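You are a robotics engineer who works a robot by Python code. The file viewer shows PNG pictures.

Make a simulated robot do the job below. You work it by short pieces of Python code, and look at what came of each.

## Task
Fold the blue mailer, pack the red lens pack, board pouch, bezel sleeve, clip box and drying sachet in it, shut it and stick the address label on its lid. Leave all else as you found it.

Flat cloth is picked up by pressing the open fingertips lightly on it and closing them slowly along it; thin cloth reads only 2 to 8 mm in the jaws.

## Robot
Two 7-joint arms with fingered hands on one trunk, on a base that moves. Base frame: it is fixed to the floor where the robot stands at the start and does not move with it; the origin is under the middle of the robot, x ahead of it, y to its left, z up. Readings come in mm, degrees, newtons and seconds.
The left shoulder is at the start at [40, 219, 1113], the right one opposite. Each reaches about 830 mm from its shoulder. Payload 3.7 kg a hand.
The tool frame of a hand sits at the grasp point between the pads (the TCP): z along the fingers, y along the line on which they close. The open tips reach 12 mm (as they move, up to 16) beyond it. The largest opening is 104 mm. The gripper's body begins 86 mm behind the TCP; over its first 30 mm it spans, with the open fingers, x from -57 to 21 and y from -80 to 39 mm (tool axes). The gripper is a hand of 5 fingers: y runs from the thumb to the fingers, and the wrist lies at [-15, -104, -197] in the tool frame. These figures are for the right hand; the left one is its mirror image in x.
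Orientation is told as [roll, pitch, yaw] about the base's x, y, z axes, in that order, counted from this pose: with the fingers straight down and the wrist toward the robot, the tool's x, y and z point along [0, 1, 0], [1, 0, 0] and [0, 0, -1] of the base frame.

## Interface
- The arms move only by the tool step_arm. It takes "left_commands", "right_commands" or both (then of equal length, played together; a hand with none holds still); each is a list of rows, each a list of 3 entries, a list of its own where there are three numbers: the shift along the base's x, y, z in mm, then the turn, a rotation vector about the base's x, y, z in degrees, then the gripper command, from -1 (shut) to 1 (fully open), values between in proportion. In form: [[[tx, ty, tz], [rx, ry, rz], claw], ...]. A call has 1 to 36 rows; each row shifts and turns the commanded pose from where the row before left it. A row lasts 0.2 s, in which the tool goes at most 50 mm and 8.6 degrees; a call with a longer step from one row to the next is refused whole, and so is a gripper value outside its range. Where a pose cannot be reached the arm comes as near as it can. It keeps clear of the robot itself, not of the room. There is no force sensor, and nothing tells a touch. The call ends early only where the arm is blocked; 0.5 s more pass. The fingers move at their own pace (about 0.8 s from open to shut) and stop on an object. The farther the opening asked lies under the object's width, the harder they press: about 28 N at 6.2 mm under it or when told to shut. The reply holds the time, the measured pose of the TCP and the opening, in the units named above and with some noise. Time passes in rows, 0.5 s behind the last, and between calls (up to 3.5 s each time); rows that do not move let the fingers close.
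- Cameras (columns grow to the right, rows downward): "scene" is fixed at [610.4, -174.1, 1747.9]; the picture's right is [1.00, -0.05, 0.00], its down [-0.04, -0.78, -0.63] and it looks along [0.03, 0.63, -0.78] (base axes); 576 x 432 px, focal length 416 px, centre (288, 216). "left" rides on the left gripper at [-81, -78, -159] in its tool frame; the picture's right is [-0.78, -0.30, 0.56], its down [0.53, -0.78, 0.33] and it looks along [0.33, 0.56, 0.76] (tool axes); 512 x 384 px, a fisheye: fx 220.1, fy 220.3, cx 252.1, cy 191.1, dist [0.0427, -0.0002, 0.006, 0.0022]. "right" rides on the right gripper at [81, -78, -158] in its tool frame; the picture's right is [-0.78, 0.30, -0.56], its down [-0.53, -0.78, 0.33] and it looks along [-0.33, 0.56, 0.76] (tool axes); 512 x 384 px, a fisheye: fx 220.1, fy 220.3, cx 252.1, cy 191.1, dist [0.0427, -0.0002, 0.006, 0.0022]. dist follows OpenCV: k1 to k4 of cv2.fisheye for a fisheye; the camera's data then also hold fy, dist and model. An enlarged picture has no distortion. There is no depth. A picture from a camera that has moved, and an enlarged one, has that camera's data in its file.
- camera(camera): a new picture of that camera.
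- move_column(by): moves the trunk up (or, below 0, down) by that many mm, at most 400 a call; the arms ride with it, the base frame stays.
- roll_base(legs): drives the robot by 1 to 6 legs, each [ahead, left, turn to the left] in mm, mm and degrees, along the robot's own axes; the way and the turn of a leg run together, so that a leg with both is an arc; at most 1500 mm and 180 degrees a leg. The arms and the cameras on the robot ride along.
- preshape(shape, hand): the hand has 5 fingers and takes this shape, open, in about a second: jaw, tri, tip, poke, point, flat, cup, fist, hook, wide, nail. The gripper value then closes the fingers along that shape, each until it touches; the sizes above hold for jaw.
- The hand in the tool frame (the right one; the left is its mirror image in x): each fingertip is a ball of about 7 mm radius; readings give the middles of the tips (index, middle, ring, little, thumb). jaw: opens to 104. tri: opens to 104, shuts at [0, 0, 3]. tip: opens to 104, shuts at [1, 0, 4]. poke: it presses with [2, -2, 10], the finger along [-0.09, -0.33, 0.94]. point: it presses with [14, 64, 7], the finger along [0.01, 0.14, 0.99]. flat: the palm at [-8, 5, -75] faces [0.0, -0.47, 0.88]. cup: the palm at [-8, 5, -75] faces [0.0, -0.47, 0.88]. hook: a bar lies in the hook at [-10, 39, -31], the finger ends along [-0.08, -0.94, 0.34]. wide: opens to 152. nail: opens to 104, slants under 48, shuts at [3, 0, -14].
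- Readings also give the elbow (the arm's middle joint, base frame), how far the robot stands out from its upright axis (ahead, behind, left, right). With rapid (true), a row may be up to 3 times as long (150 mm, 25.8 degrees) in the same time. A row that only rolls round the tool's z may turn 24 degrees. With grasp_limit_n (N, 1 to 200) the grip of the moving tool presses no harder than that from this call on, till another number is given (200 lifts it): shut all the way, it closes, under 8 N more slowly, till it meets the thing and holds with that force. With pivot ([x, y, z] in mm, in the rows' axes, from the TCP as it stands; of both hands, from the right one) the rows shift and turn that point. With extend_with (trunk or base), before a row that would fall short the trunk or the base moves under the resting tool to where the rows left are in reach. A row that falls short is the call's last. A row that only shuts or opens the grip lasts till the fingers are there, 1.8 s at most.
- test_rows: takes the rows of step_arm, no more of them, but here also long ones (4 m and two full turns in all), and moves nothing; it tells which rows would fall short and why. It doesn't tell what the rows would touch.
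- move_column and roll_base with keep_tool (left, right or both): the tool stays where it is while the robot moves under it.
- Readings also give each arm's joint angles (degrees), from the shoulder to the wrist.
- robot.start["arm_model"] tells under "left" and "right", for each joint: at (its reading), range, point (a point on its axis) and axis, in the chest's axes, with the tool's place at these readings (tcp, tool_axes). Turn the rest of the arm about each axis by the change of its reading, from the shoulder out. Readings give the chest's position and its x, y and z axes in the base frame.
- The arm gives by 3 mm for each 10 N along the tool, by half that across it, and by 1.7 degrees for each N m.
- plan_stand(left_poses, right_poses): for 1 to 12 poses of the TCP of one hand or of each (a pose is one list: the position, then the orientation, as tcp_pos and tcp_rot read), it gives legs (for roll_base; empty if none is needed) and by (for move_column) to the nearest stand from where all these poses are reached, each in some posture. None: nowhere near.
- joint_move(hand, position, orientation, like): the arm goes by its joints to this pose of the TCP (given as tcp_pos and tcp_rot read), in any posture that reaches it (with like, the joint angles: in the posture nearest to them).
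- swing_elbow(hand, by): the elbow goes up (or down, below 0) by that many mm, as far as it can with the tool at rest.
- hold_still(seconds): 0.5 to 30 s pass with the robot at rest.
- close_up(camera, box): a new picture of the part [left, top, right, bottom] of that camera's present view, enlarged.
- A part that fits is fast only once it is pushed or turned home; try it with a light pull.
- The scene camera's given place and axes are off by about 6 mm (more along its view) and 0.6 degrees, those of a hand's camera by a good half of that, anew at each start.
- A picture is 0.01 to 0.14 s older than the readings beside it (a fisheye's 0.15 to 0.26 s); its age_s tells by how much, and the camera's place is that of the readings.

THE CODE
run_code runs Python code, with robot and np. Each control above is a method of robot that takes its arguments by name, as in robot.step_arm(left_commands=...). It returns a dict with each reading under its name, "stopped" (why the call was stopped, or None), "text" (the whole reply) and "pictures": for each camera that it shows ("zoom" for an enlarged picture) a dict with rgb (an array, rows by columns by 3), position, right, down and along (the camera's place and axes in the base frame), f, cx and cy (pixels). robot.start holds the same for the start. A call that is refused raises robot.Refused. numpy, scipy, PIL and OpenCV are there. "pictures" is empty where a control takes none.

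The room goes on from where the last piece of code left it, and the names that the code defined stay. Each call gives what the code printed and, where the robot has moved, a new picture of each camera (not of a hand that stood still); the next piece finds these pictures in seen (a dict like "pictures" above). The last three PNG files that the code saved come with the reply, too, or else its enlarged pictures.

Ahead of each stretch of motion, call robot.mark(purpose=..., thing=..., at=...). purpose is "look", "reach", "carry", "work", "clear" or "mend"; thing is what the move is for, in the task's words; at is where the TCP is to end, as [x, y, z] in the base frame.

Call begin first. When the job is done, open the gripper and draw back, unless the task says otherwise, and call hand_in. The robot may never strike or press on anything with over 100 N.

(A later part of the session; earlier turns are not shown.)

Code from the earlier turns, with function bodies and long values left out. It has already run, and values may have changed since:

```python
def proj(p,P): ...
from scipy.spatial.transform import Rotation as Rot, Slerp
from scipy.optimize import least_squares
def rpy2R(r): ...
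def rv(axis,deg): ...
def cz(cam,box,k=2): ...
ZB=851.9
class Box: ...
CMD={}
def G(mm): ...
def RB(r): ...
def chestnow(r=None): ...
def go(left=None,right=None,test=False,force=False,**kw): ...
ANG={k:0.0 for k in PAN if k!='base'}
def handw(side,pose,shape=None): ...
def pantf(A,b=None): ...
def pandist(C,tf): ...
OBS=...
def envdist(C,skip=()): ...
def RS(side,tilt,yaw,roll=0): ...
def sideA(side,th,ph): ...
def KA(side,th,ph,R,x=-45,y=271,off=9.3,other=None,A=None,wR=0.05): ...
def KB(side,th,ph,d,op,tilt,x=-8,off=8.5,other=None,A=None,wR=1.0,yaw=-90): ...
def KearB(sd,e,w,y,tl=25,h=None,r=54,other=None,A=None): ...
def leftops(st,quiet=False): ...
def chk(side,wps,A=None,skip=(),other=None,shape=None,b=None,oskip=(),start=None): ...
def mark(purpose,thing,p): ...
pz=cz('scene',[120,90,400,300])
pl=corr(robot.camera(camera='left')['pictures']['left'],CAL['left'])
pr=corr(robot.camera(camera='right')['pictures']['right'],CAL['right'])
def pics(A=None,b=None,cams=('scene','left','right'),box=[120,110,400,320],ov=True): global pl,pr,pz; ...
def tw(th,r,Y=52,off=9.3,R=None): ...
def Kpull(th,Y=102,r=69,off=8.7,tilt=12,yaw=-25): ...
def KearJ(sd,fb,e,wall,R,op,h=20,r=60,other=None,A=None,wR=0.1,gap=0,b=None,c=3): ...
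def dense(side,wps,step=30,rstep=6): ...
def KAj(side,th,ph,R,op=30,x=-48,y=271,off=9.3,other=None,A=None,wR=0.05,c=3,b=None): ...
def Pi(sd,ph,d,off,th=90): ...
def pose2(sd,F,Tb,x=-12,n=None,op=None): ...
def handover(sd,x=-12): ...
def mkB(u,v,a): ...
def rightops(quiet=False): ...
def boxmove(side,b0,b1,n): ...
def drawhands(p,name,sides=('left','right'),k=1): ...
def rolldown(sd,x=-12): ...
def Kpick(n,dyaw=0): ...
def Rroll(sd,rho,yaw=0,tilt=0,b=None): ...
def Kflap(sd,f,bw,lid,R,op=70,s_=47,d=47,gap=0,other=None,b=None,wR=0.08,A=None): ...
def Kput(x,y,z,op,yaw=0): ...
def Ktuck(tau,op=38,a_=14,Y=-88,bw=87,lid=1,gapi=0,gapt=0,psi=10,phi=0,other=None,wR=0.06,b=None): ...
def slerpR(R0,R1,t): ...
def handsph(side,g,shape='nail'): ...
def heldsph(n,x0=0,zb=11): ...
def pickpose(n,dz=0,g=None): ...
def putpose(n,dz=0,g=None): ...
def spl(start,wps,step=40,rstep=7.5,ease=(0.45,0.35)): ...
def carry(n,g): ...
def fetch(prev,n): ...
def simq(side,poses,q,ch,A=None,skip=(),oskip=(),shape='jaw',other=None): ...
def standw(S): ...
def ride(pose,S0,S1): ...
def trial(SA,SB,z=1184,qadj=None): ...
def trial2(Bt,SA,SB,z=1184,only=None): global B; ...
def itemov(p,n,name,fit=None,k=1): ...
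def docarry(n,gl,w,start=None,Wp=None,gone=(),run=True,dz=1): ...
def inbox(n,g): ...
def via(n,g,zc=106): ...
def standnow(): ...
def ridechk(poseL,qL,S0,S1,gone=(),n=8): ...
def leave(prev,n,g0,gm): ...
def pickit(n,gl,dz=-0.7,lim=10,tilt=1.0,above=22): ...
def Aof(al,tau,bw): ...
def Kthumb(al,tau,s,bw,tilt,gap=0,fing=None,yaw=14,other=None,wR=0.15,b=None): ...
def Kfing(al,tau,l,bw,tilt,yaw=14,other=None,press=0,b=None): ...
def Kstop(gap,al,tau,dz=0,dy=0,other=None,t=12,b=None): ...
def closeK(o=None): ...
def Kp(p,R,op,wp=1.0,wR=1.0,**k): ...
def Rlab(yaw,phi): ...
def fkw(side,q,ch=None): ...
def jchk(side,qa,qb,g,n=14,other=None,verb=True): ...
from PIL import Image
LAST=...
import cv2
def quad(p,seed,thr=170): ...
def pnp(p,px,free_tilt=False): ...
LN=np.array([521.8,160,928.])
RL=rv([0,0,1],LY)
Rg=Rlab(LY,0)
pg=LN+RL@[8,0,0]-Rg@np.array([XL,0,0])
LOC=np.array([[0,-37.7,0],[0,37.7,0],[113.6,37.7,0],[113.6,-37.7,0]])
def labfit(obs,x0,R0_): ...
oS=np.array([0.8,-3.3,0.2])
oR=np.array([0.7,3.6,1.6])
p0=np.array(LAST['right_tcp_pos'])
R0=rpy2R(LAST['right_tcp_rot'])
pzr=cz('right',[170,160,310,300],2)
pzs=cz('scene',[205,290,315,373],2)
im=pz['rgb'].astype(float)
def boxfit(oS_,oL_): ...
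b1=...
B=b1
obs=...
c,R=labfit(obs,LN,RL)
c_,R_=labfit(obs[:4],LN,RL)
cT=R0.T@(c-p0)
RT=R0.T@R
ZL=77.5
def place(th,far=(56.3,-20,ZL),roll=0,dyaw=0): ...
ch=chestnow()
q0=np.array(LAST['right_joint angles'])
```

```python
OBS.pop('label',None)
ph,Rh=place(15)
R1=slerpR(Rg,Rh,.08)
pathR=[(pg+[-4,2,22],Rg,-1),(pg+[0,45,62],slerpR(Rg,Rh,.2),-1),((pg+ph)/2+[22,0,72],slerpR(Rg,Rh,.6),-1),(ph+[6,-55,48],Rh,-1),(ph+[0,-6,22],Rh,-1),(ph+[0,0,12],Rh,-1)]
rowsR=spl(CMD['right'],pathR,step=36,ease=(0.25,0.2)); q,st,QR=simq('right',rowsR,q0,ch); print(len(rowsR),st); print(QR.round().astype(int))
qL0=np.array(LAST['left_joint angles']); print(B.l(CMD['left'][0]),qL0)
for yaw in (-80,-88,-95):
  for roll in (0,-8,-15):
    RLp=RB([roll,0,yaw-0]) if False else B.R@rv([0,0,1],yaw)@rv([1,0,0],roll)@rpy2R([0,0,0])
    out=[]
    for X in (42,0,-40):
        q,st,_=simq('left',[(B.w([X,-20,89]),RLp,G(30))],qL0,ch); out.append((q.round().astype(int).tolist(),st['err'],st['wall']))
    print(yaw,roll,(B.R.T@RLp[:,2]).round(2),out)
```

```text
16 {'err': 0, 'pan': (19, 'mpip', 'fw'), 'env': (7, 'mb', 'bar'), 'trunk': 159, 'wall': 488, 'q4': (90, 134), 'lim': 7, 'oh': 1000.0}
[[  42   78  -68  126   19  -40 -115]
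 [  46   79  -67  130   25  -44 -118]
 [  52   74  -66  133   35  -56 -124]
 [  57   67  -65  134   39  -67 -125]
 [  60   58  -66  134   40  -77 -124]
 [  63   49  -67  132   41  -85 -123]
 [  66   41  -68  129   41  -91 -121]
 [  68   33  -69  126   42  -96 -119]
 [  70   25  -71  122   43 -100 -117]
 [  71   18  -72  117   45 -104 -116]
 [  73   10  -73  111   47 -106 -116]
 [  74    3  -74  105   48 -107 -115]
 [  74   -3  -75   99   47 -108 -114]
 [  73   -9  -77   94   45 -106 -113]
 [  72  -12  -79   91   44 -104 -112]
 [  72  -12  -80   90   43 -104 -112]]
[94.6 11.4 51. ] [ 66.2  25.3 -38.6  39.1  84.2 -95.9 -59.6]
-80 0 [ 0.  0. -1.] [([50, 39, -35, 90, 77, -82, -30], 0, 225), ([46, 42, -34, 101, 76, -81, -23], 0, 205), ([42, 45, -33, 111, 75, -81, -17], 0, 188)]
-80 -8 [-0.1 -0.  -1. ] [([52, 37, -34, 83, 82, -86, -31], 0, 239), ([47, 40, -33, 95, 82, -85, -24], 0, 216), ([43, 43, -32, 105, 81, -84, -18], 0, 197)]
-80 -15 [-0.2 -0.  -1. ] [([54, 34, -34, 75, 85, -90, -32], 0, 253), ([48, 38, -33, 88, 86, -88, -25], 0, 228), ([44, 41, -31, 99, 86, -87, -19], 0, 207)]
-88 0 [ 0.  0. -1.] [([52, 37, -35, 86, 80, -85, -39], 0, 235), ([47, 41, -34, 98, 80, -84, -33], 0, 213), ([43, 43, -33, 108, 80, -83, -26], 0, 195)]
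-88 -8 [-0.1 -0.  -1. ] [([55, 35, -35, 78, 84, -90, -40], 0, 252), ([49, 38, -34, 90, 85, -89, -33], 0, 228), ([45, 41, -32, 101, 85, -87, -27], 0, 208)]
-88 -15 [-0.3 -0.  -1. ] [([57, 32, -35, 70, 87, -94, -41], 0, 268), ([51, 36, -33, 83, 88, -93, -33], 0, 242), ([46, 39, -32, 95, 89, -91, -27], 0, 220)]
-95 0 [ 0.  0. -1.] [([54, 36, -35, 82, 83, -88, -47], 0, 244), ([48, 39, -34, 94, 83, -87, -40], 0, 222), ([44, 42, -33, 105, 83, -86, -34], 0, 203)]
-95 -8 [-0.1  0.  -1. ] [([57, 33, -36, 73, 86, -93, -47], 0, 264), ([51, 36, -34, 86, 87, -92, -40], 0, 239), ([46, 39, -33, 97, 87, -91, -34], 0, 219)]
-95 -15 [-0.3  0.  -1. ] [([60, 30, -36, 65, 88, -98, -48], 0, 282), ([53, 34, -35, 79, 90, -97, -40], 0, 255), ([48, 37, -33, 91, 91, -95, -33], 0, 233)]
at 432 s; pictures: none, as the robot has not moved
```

```python
def RLv(roll,yaw=-90): return B.R@rv([0,0,1],yaw)@rv([1,0,0],roll)@rpy2R([0,0,0])
pathR=[(pg+[-4,2,22],Rg,-1),(pg+[0,45,62],slerpR(Rg,Rh,.2),-1),((pg+ph)/2+[16,0,72],slerpR(Rg,Rh,.6),-1),(ph+B.R@[-5,-55,48],Rh,-1),(ph+B.R@[-1,-8,22],Rh,-1),(ph+[0,0,12],Rh,-1)]
rowsR=spl(CMD['right'],pathR,step=34,ease=(0.25,0.2)); q,st,QR=simq('right',rowsR,q0,ch); print(len(rowsR),st)
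print(B.R.T@CMD['left'][1], B.l(CMD['left'][0]))
pathL=[(B.w([101,10,70]),CMD['left'][1],G(76)),(B.w([100,2,100]),RLv(-9),G(50)),(B.w([84,-14,113]),RLv(-2),G(30))]
rowsL=spl(CMD['left'],pathL,step=16,rstep=4); q,st,QL=simq('left',rowsL,qL0,ch); print(len(rowsL),st,q.round())
for w in rowsL: print(simq('left',[w],qL0,ch)[1]['pan'],end=' ')
rowsL=[(*CMD['left'][:3],1)]*(len(rowsR)-len(rowsL)-2)+rowsL+[rowsL[-1]]*2
GR=np.array([[x,y,0] for x in np.linspace(0,113.6,12) for y in np.linspace(-37.7,37.7,9)])
def labw(ps): return ps[0]+(cT+GR@RT.T)@ps[1].T
for a_,b_ in zip(rowsL,rowsR):
    Wp=labw(b_); n,C,rad=handw('left',a_[:3],'jaw'); E=envdist(Wp,())
    print(B.l(b_[0]).round().astype(int).tolist(),'label-L',round((np.linalg.norm(C[:,None]-Wp,axis=-1).min(1)-rad).min()),'label-box',round(pandist(Wp,pantf(None,None)).min()),{k:round(v.min()) for k,v in E.items() if v.min()<40})
go(left=rowsL,right=rowsR,test=True)
```

```text
17 {'err': 0, 'pan': (19, 'mpip', 'fw'), 'env': (7, 'mb', 'bar'), 'trunk': 159, 'wall': 488, 'q4': (90, 134), 'lim': 7, 'oh': 1000.0}
[[ 1.   0.  -0.3]
 [ 0.  -1.   0. ]
 [-0.3 -0.  -1. ]] [94.6 11.4 51. ]
7 {'err': 0, 'pan': (7, 'ib', 'bw'), 'env': (44, 'rb', 'table'), 'trunk': 243, 'wall': 266, 'q4': (37, 70), 'lim': 18, 'oh': 1000.0} [ 61.  33. -36.  70.  83. -90. -48.]
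(7, 'ib', 'bw') (10, 'ib', 'bw') (11, 'ib', 'bw') (16, 'ib', 'bw') (22, 'ib', 'bw') (24, 'ib', 'lid') (25, 'ib', 'lid') [-136, -472, 84] label-L 421 label-box 314 {'stand': 11, 'bar': 9}
[-137, -466, 108] label-L 418 label-box 310 {'stand': 34, 'bar': 31}
[-131, -441, 132] label-L 395 label-box 289 {}
[-123, -410, 143] label-L 362 label-box 261 {}
[-112, -378, 150] label-L 329 label-box 231 {}
[-101, -346, 155] label-L 295 label-box 202 {}
[-90, -314, 159] label-L 261 label-box 174 {}
[-80, -281, 161] label-L 227 label-box 147 {}
[-74, -247, 162] label-L 192 label-box 118 {}
[-69, -213, 161] label-L 156 label-box 90 {}
[-64, -179, 160] label-L 117 label-box 69 {}
[-59, -145, 158] label-L 81 label-box 59 {}
[-55, -110, 155] label-L 47 label-box 52 {}
[-51, -77, 151] label-L 24 label-box 47 {}
[-48, -46, 137] label-L 17 label-box 33 {}
[-46, -27, 121] label-L 20 label-box 17 {}
[-46, -23, 116] label-L 23 label-box 12 {}
check left {'err': 0.0, 'wall': 265.6, 'table': 158.4, 'disp': 445.3, 'card': 311.6, 'q': [61.0, 33.0, -36.0, 70.0, 83.0, -90.0, -48.0], 'elbowT': [70.0, 249.0, 213.0]}
check right {'err': 0.0, 'wall': 487.8, 'table': 193.1, 'disp': 140.8, 'card': 398.1, 'q': [72.0, -12.0, -80.0, 90.0, 43.0, -104.0, -112.0], 'elbowT': [-76.0, -248.0, 236.0]}
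17 every row is in reach
left fingertips at the last pose, as now bent (base frame): [[681.0, 592.0, 961.0], [698.0, 595.0, 961.0], [714.0, 596.0, 963.0], [730.0, 599.0, 979.0], [671.0, 691.0, 962.0]]
right fingertips at the last pose, as now bent (base frame): [[554.0, 606.0, 962.0], [550.0, 623.0, 961.0], [545.0, 640.0, 962.0], [531.0, 652.0, 964.0], [555.0, 613.0, 970.0]]
at 432 s; pictures: scene
```

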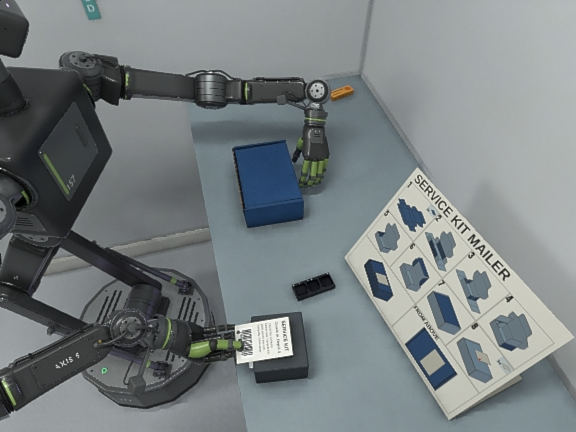

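```python
mark('carry','address label',ph)
r=go(left=rowsL,right=rowsR)
print(r['right_fingertips'],r['left_fingertips'])
pics(box=[205,115,345,220],ov=False)
```

```text
left tcp [679.8, 641.8, 965.6] [-1.9, 0.0, -81.6] op 28.4 q [60, 33, -36, 71, 82, -90, -47] elb [431, 859, 1063] tips [-6.2, 21.9, 3.9] [0.3, -23.1, 3.1]
right tcp [551.1, 612.8, 965.9] [18.8, 61.8, -151.3] op 0.0 q [83, -10, -91, 91, 56, -94, -103] elb [403, 337, 1147] tips [7.2, 6.0, 3.6] [0.7, -4.1, 2.3]
base [89.6, 530.4, -9.5] chest [89.9, 533.5, 1182.9] t 436.6
  err left [0.3 0.2 0.7] [ 0.  -0.1  0. ] box [ 84.4 -13.8 113.7] wall elbow 265
  err right [-1.4 -0.5 -1.8] [ 0.   0.  -0.1] box [-47.2 -23.8 114. ] wall elbow 265
[[7.2, 6.0, 3.6], [-10.9, 2.9, 1.7], [-26.7, 0.8, 0.1], [-42.8, 2.6, -11.7], [0.7, -4.1, 2.3]] [[-6.2, 21.9, 3.9], [11.4, 21.8, 4.2], [26.5, 23.2, 0.5], [41.8, 25.2, -12.0], [0.3, -23.1, 3.1]]
at 437 s; pictures: scene, right, left, a.png, b.png, c.png
```

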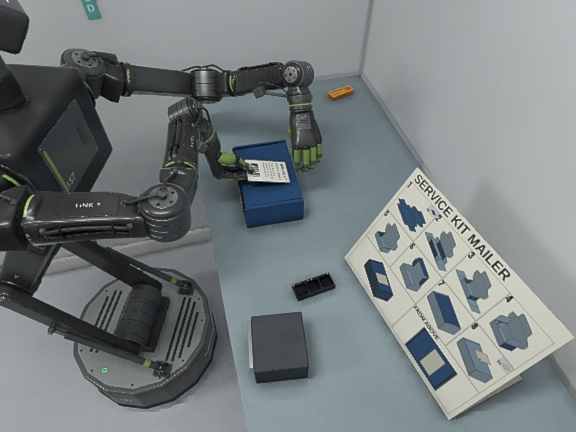

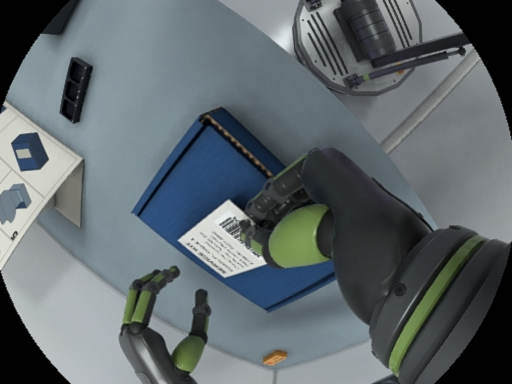

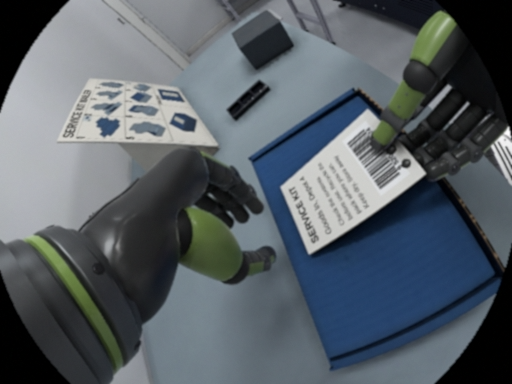

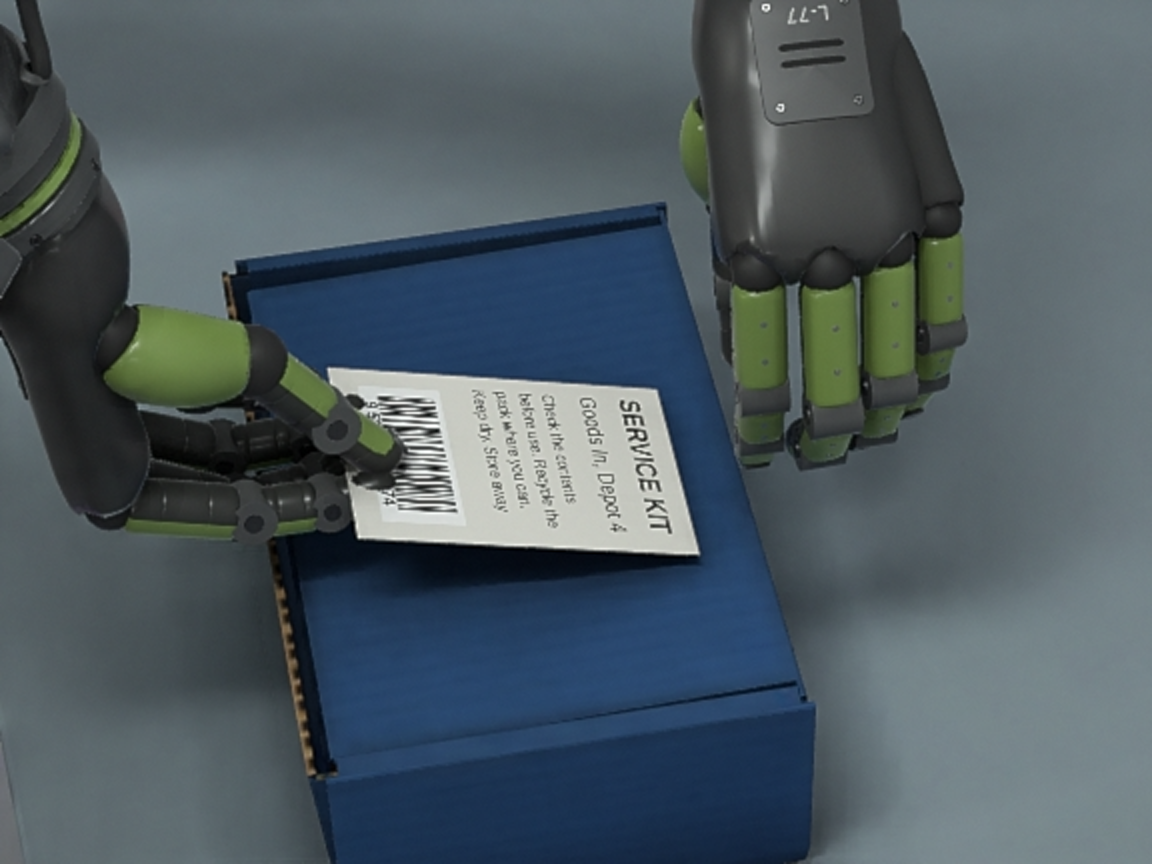

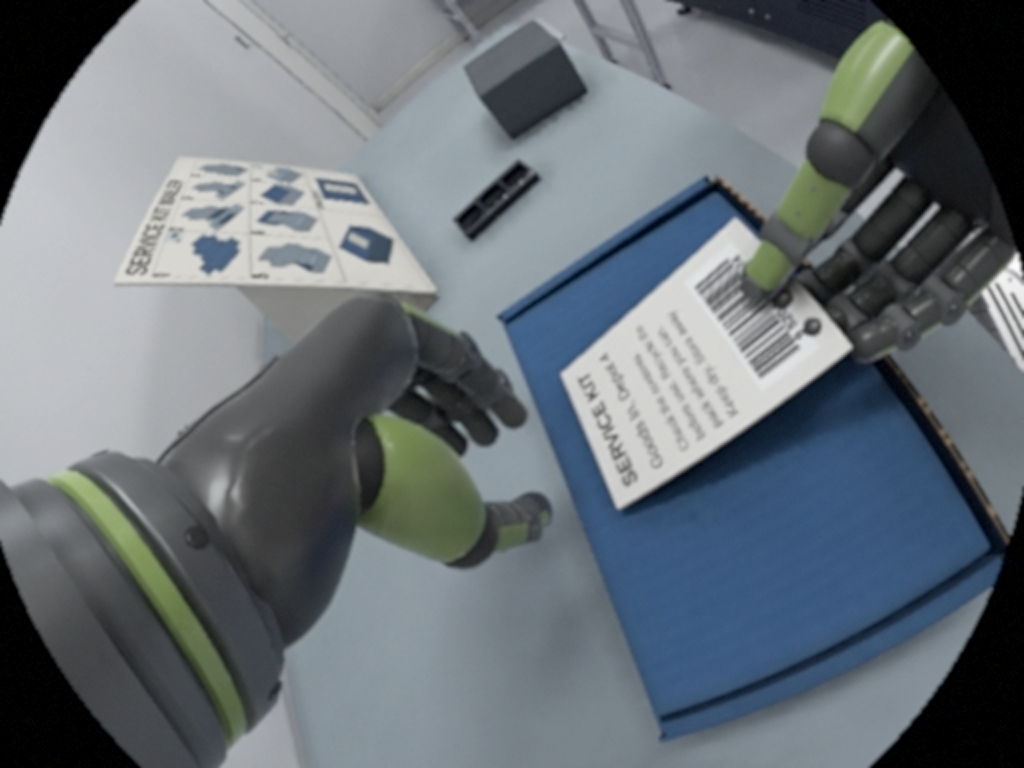

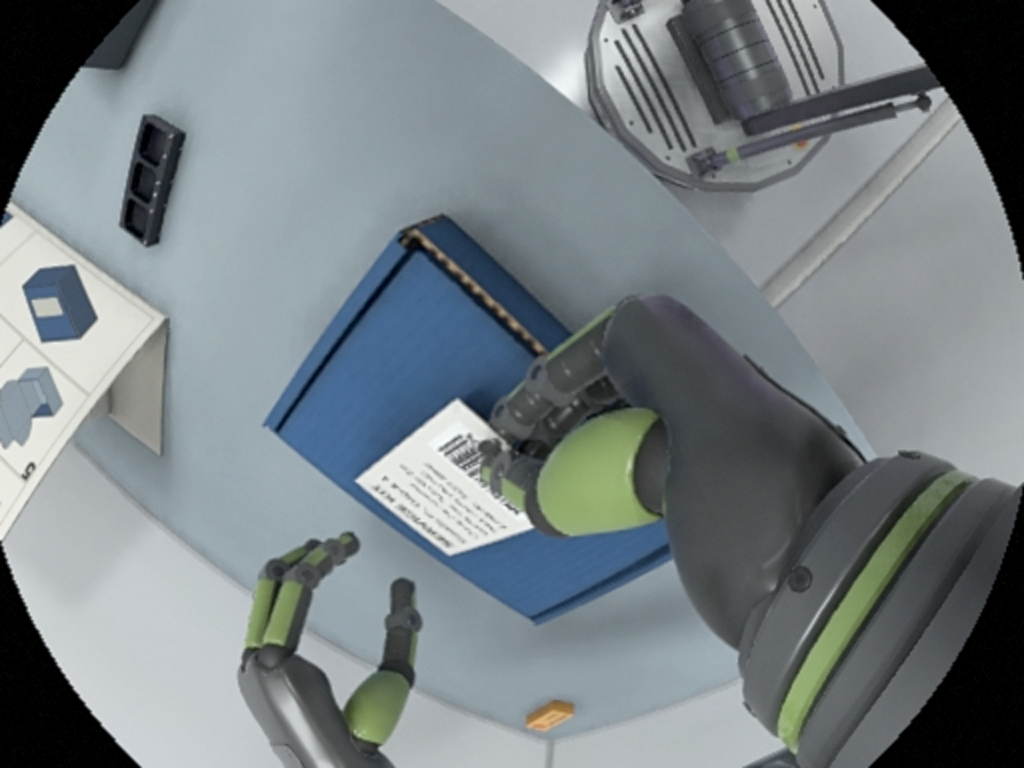

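```python
BP={'FRt':[-78,-122,75.5],'BRt':[78,-122,75.5],'FRb':[-78,-122,-3],'BRb':[78,-122,-3],'FLt':[-78,122,75.5],'BLt':[78,122,75.5],'lFL':[-74.4,110,72.4],'lFR':[-74.4,-110,72.4],'lBL':[78,110,74.4],'lBR':[78,-110,74.4]}
def joint(cams,lab0,flat=False):
    # cams: (pic,scale,boxobs,labelobs); unknown: label pose in the box frame, a small pose change per camera
    def f(x):
        Rl=Rot.from_euler('xyz',x[3:6],degrees=True).as_matrix(); out=[]
        for j,(p,k,bo,lo) in enumerate(cams):
            d=x[6+6*j:12+6*j]; Rd=Rot.from_rotvec(np.radians(d[3:])).as_matrix()
            pr_=lambda P: proj(p,B.w(Rd@(np.array(P)-[0,0,75])+[0,0,75]+d[:3]))*k+(0.5 if k==2 else 0)
            out+=[pr_(BP[n])-u for n,u in bo.items()]+[pr_(x[:3]+Rl@LOC[i])-u for i,u in lo.items()]
        return np.concatenate(out+[x[6:].reshape(-1,6)[:,:3].ravel()*0.3,x[6:].reshape(-1,6)[:,3:].ravel()*2])
    s=least_squares(f,list(lab0)+[0]*(6*len(cams))); x=s.x; Rl=Rot.from_euler('xyz',x[3:6],degrees=True).as_matrix()
    print('label',x[:6].round(1),'rms',np.sqrt(np.mean(s.fun**2)).round(1),'max',np.abs(s.fun).max().round(1)); print('corners',(x[:3]+LOC@Rl.T).round(1).tolist()); print('cam offs',x[6:].reshape(-1,6).round(1).tolist()); return x
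cams=[(pz,1,{'FRt':(327,782),'BRt':(816,708),'FLt':(235,260),'BLt':(666,202),'lFL':(248,291),'lBL':(667,224),'lFR':(334,758),'lBR':(800,683),'BRb':(808,856)},{0:(358,539),1:(328,368),2:(656,390),3:(700,555)}),
 (pl,2,{'BLt':(663,740),'BRt':(498,317),'FRt':(706,176),'lFL':(992,546),'lFR':(716,190)},{0:(737,217),1:(853,348),2:(619,510),3:(560,374)}),
 (pr,2,{'BRt':(263,424),'FRt':(397,234),'BLt':(536,624),'lFR':(416,249),'FRb':(441,213)},{0:(457,398),3:(355,481),2:(449,556)})]
xj=joint(cams,[-54,-20,117,0,15,0])
pm=np.array(LAST['right_tcp_pos']); Rm=rpy2R(LAST['right_tcp_rot']); print('by readings',[B.l(pm+Rm@(cT+RT@l)).round(1).tolist() for l in LOC])
```

```text
label [-54.8 -17.5 113.7   1.6  15.4  -0.4] rms 1.4 max 4.6
corners [[-55.4, -55.2, 112.7], [-54.3, 20.2, 114.8], [55.2, 19.5, 84.6], [54.2, -55.9, 82.6]]
cam offs [[0.2, 2.4, -3.0, 0.6, -0.1, 0.0], [-1.4, -0.3, 3.3, -0.4, 0.4, 0.2], [2.5, -0.4, 4.0, -0.1, -0.2, 0.3]]
by readings [[-54.9, -58.0, 117.1], [-54.8, 17.4, 117.1], [54.9, 17.2, 87.7], [54.8, -58.2, 87.7]]
at 437 s; pictures: none, as the robot has not moved
```

```python
pc=cz('scene',[395,300,535,405],2); Image.fromarray(pc['rgb']).save('a.png')
```

```text
at 437 s; pictures: a.png
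```

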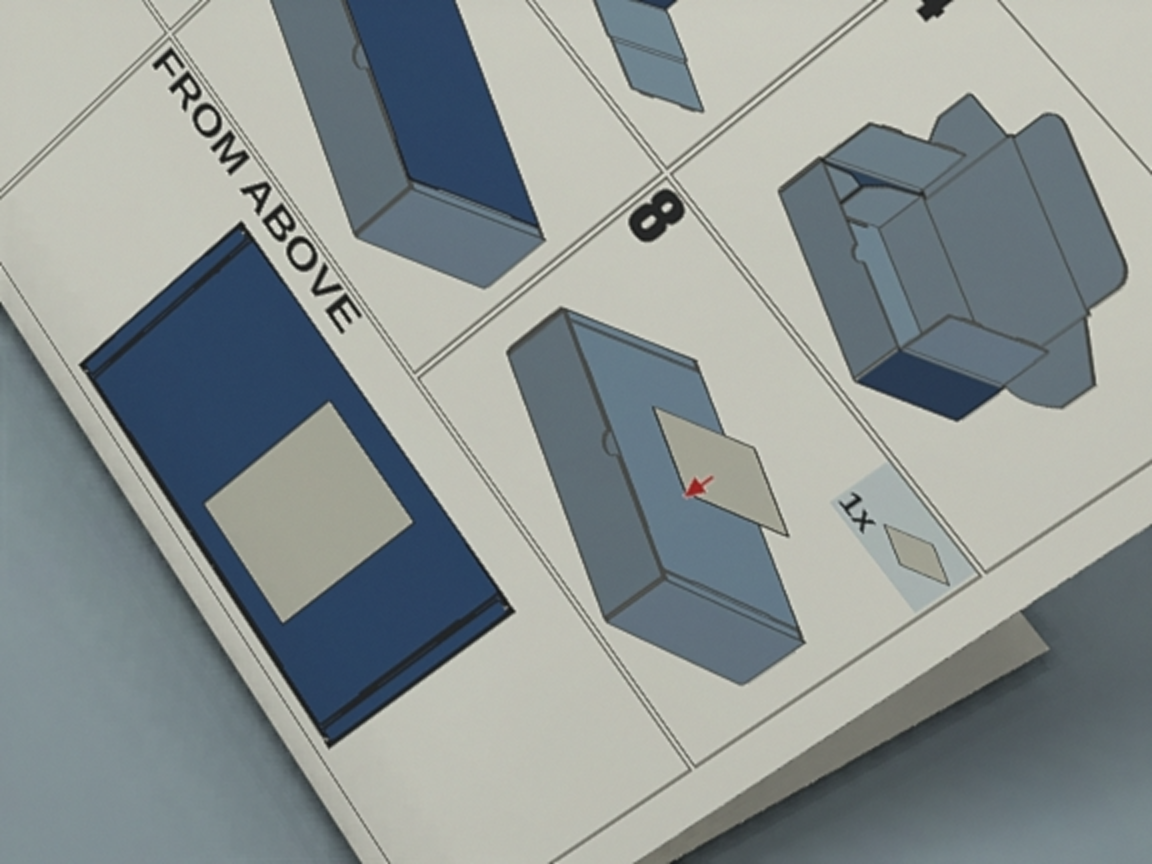

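```python
src=np.float32([[243,222],[515,611],[329,746],[79,365]]); dst=np.float32([[78,122],[78,-122],[-78,-122],[-78,122]])
H=cv2.getPerspectiveTransform(src,dst)
lp=cv2.perspectiveTransform(np.float32([[[330,401],[413,522],[283,624],[204,503]]]),H)[0]; print(lp.round(1),lp.mean(0))
S=np.array([[0,-4,560],[-4,0,400],[0,0,1.]]); Image.fromarray(cv2.warpPerspective(pc['rgb'],S@H,(1120,800),flags=cv2.INTER_CUBIC)).save('a.png')
```

```text
[[ 56.8  18.4]
 [ 56.3 -56.8]
 [-57.6 -57.9]
 [-56.9  18.4]] [ -0.3 -19.5]
at 437 s; pictures: a.png
```

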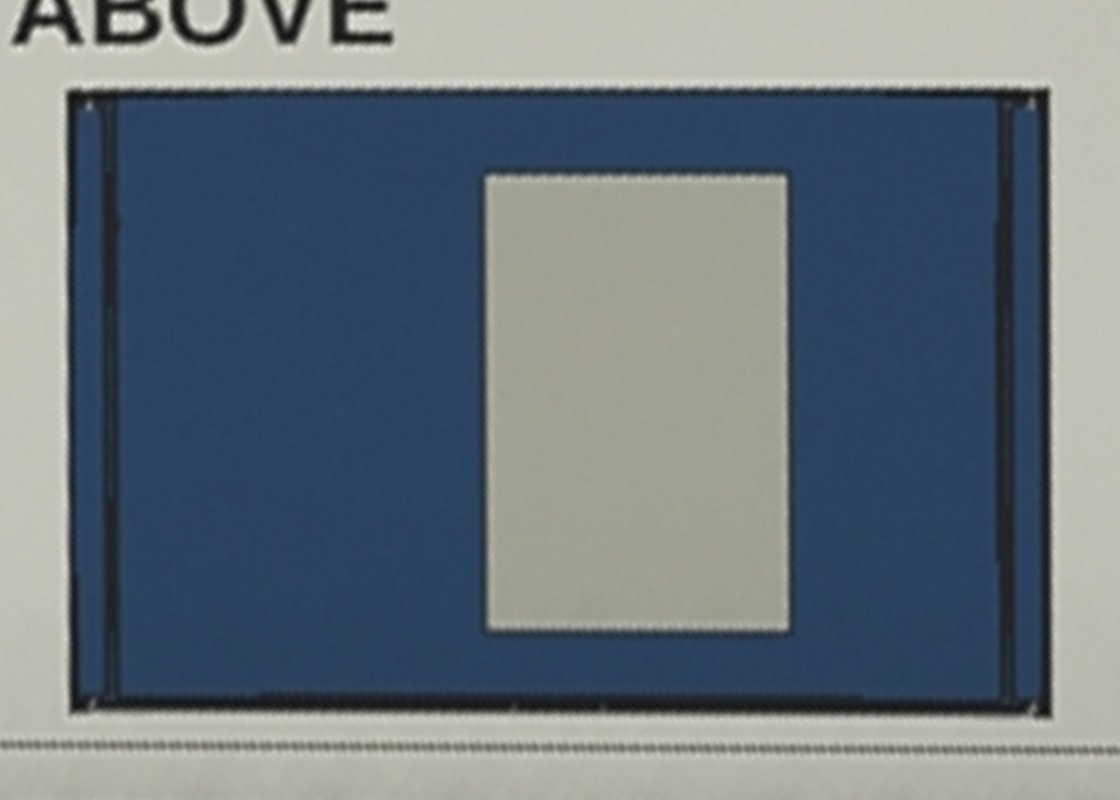

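```python
pf=B.w([54.7,-18.2,87.7]); dR=B.R@rv([0,0,1],0.4)@rv([1,0,0],-1.6)@B.R.T
pR=pf+dR@(CMD['right'][0]-pf)+B.R@[1.8,-1.4,-9.8]; RR=dR@CMD['right'][1]
rR=spl(CMD['right'],[(pR,RR,-1)],step=5)
rL=spl(CMD['left'],[(B.w([58,-19,109]),RLv(0),G(30)),(B.w([43,-20,101]),RLv(0),G(30)),(B.w([42,-20,91]),RLv(0),G(30))],step=11,ease=(0.5,0.3))
rR=rR+[rR[-1]]*(len(rL)-len(rR))
for a_,b_ in zip(rL,rR):
    Wp=labw(b_)-[0,0,1.8]; n,C,rad=handw('left',a_[:3],'jaw'); Rl=b_[1]@RT; cn=b_[0]+b_[1]@cT-[0,0,1.8]; Lc=(C-cn)@Rl
    d=np.linalg.norm(np.maximum(np.abs(Lc-[56.8,0,0])-[56.8,37.7,0],0),axis=1)-rad
    print(B.l(a_[0]).round(1),B.l(b_[0]).round(1),n[d.argmin()],d.min().round(1))
mark('carry','address label',pR)
r=go(left=rL,right=rR)
print(r['right_fingertips'],r['left_fingertips'])
pics(box=[205,115,345,220],ov=False)
```

```text
[ 79.1 -15.2 112.8] [-45.5 -23.7 114.2] ib 21.5
[ 70.8 -17.  111.8] [-44.8 -24.2 110.8] ib 19.5
[ 61.  -18.6 109.8] [-44.2 -24.6 107.3] ib 17.9
[ 51.4 -19.6 106.9] [-43.9 -24.8 106.1] ib 13.7
[ 43.2 -20.  101.5] [-43.9 -24.8 106.1] ib 6.3
[ 42.1 -20.   94. ] [-43.9 -24.8 106.1] ib -1.1
[ 42. -20.  91.] [-43.9 -24.8 106.1] ib -4.1
left tcp [639.3, 628.8, 948.9] [0.1, -0.7, -81.5] op 29.3 q [52, 36, -35, 86, 81, -86, -41] elb [405, 882, 1039] tips [-6.4, 21.4, 3.6] [0.3, -23.1, 3.1]
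right tcp [553.0, 611.4, 958.1] [22.1, 61.1, -148.0] op 0.0 q [82, -11, -92, 90, 55, -94, -104] elb [401, 337, 1145] tips [7.2, 6.0, 3.6] [0.7, -4.1, 2.3]
base [89.6, 530.4, -9.5] chest [89.1, 533.8, 1184.4] t 438.5
  err left [ 0.5 -0.8  6. ] [-0.7 -0.2  0.1] box [ 42.4 -20.8  97. ] wall elbow 237
  err right [-1.5 -0.9  0.1] [-0.1  0.1 -0.1] box [-45.5 -25.5 106.2] wall elbow 237
[[7.2, 6.0, 3.6], [-11.0, 3.6, 2.2], [-26.7, 0.8, 0.1], [-42.8, 2.6, -11.7], [0.7, -4.1, 2.3]] [[-6.4, 21.4, 3.6], [11.4, 21.8, 4.2], [26.5, 23.2, 0.5], [41.8, 25.2, -12.0], [0.3, -23.1, 3.1]]
at 438 s; pictures: scene, right, left, a.png, b.png, c.png
```

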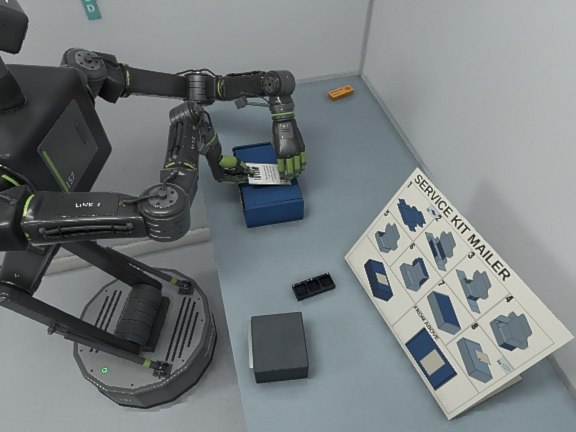

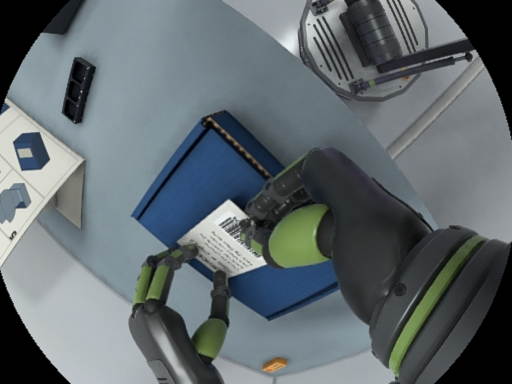

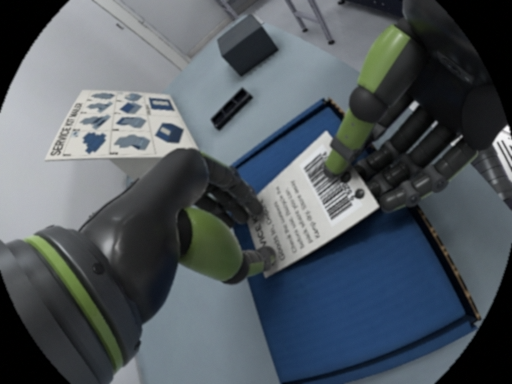

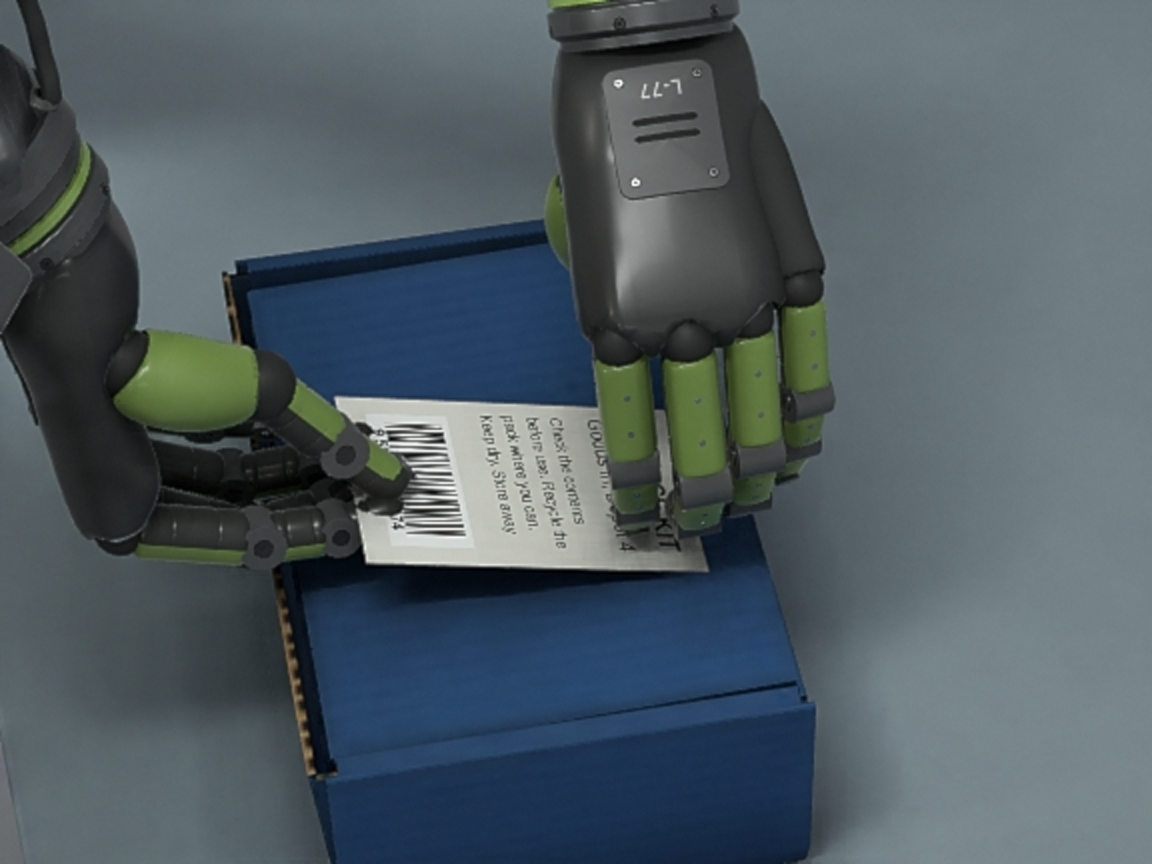

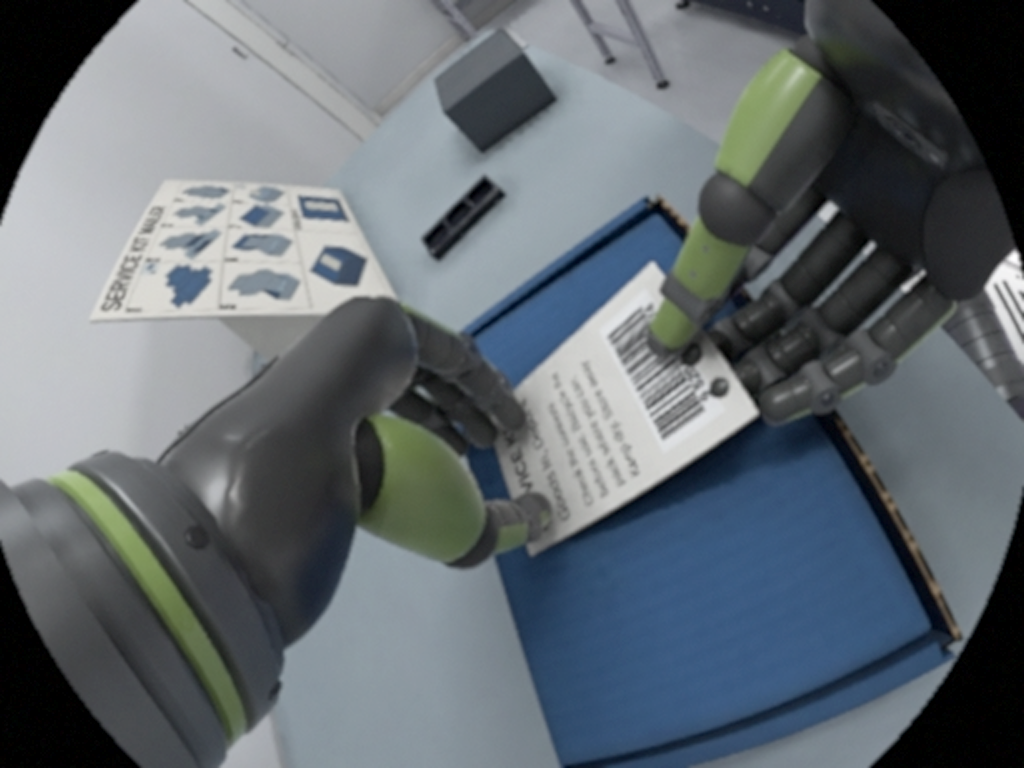

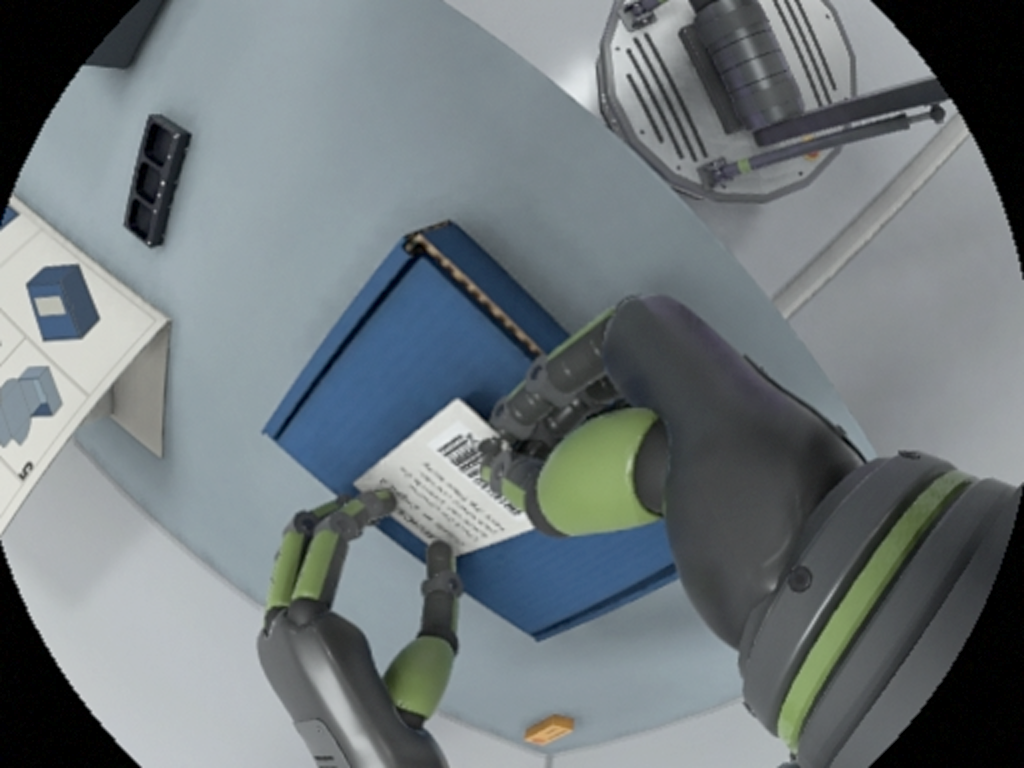

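```python
SB={'FRt':(327,782),'BRt':(816,708),'FLt':(235,260),'lFL':(248,291),'lFR':(334,758),'lBR':(800,683),'BRb':(808,856)}
cams=[(pz,1,SB,{0:(366,564),1:(334,396),3:(709,572)}),
 (pl,2,{'FRt':(647,197),'lFL':(934,630),'lFR':(655,212)},{0:(653,261),1:(760,416),2:(531,556)}),
 (pr,2,{'BRt':(261,433),'FRt':(402,238),'BLt':(537,641),'lFR':(419,254),'FRb':(450,221)},{0:(457,398),3:(353,483)})]
xj=joint(cams,[-54,-20,105,0,15,0])
p1,R1=CMD['right'][:2]; q0=np.array(LAST['right_joint angles']); ch=chestnow()
rel=[(p1+B.R@[0,0,1],R1,G(5),1),(p1+B.R@[0,0,2],R1,G(11),1),(p1+B.R@[-2,0,2.5],R1,G(12),1)]
Rend=rv([0,0,1],6)@R1
rel2=spl(rel[-1],[(p1+B.R@[-14,0,5],R1,G(12)),(p1+B.R@[-28,0,10],R1,G(14))],step=7,ease=(0.6,1))
rel3=spl(rel2[-1],[(p1+B.R@[-48,-12,24],R1,G(22)),(p1+B.R@[-66,-60,48],R1,G(50)),(p1+B.R@[-72,-130,60],R1,G(70))],step=32,ease=(0.4,0.35))
relR=rel+rel2+rel3; q=q0
for w in relR:
    q,st,_=simq('right',[w],q,ch); n,C,rad=handw('right',w[:3],'jaw'); L=np.array([B.l(x) for x in C]); zz=np.where(L[:,0]>-72,L[:,2]-rad-79,999); dfw=np.hypot(L[:,0]+81,np.maximum(L[:,2]-81,0))-rad-1.5
    print(B.l(w[0]).round(),round((w[2]+1)*52),q.round().astype(int).tolist(),st['err'],st['trunk'],st['lim'],'lid',n[zz.argmin()],zz.min().round(1),'fw',n[dfw.argmin()],dfw.min().round(1))
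go(right=relR,test=True)
```

```text
label [-53.7 -20.6 104.4   0.1  14.1  -0.4] rms 1.4 max 4.9
corners [[-54.0, -58.3, 104.3], [-53.4, 17.1, 104.5], [56.8, 16.3, 76.8], [56.2, -59.1, 76.6]]
cam offs [[0.2, 1.9, -2.4, 0.5, -0.1, 0.0], [-0.8, 0.8, 3.3, -0.4, 0.2, 0.2], [3.6, 0.6, 2.7, 0.0, -0.4, 0.4]]
[-44. -25. 107.] 5 [82, -11, -92, 89, 55, -93, -104] 0 160 12 lid rdip 6.0 fw ldip 5.0
[-44. -25. 108.] 11 [82, -11, -92, 89, 55, -94, -104] 0 160 12 lid rdip 5.1 fw ldip 4.5
[-46. -25. 109.] 12 [82, -11, -92, 90, 55, -94, -104] 0 158 12 lid rdip 5.3 fw ldip 4.9
[-49. -25. 109.] 12 [82, -11, -92, 91, 55, -94, -103] 0 155 12 lid mdip 6.9 fw rdip 3.8
[-55. -25. 110.] 12 [83, -11, -92, 92, 55, -95, -103] 0 150 12 lid rb 8.0 fw rdip 3.5
[-60. -25. 112.] 12 [83, -11, -92, 93, 55, -96, -102] 0 144 12 lid rb 9.5 fw rdip 5.7
[-66. -25. 114.] 13 [83, -10, -92, 95, 55, -96, -101] 0 138 13 lid mb 12.3 fw mdip 9.0
[-72. -25. 116.] 14 [83, -10, -92, 96, 56, -97, -100] 0 133 13 lid tb 40.7 fw rb 9.5
[-81. -29. 122.] 17 [83, -9, -91, 99, 56, -99, -99] 0 125 14 lid tb 999.0 fw mb 15.6
[-95. -42. 134.] 25 [84, -7, -90, 104, 58, -101, -97] 0 116 14 lid tb 999.0 fw mb 29.5
[-106.  -66.  147.] 41 [85, -3, -88, 110, 59, -103, -96] 0 113 12 lid tb 999.0 fw mb 42.9
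[-111.  -94.  156.] 53 [86, 2, -87, 114, 61, -103, -97] 0 116 12 lid tb 999.0 fw mb 51.2
[-115. -122.  163.] 63 [86, 8, -86, 119, 62, -103, -98] 0 122 12 lid tb 999.0 fw mb 56.7
[-116. -145.  166.] 68 [86, 12, -85, 121, 62, -103, -100] 0 127 12 lid tb 999.0 fw mb 58.9
[-116. -155.  166.] 70 [86, 14, -85, 122, 62, -102, -101] 0 131 13 lid tb 999.0 fw mb 59.0
check right {'err': 0.0, 'wall': 483.4, 'table': 232.1, 'disp': 195.1, 'card': 394.3, 'q': [86.0, 14.0, -85.0, 122.0, 62.0, -102.0, -101.0], 'elbowT': [-108.0, -385.0, 318.0]}
15 every row is in reach
right fingertips at the last pose, as now bent (base frame): [[504.0, 465.0, 1012.0], [499.0, 482.0, 1012.0], [495.0, 498.0, 1012.0], [480.0, 512.0, 1013.0], [505.0, 473.0, 1021.0]]
at 438 s; pictures: scene
```

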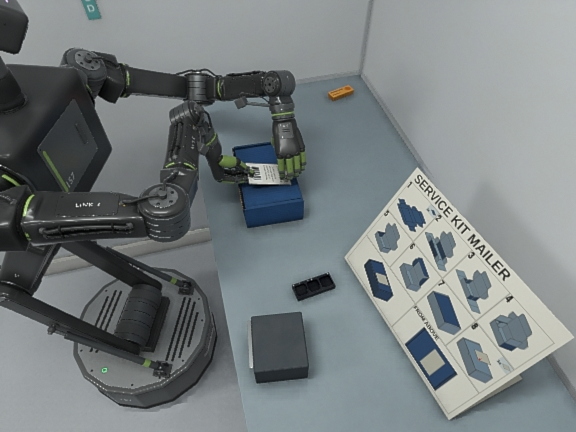

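```python
mark('clear','address label',rel2[-1][0])
r=go(right=rel+rel2)
print(r['left_tcp_pos'],B.l(r['left_tcp_pos']),r['left_fingertips'])
pics(box=[205,115,345,220],ov=False)
```

```text
right tcp [525.3, 607.4, 969.7] [22.1, 61.1, -148.0] op 14.0 q [83, -10, -91, 97, 56, -98, -100] elb [404, 331, 1144] tips [6.1, 12.7, 3.1] [0.2, -14.2, 2.4]
base [89.6, 530.4, -9.5] chest [90.3, 534.8, 1184.8] t 440.4
  err right [-1.5 -0.8  1.7] [-0.1  0.1 -0.1] box [-73.5 -25.4 117.8] wall elbow 236
[638.5, 630.9, 941.7] [ 41.9 -18.6  89.8] [[-6.1, 22.5, 3.6], [11.4, 21.8, 4.2], [26.5, 23.2, 0.5], [41.8, 25.2, -12.0], [0.3, -23.1, 3.1]]
at 440 s; pictures: scene, right, left, a.png, b.png, c.png
```

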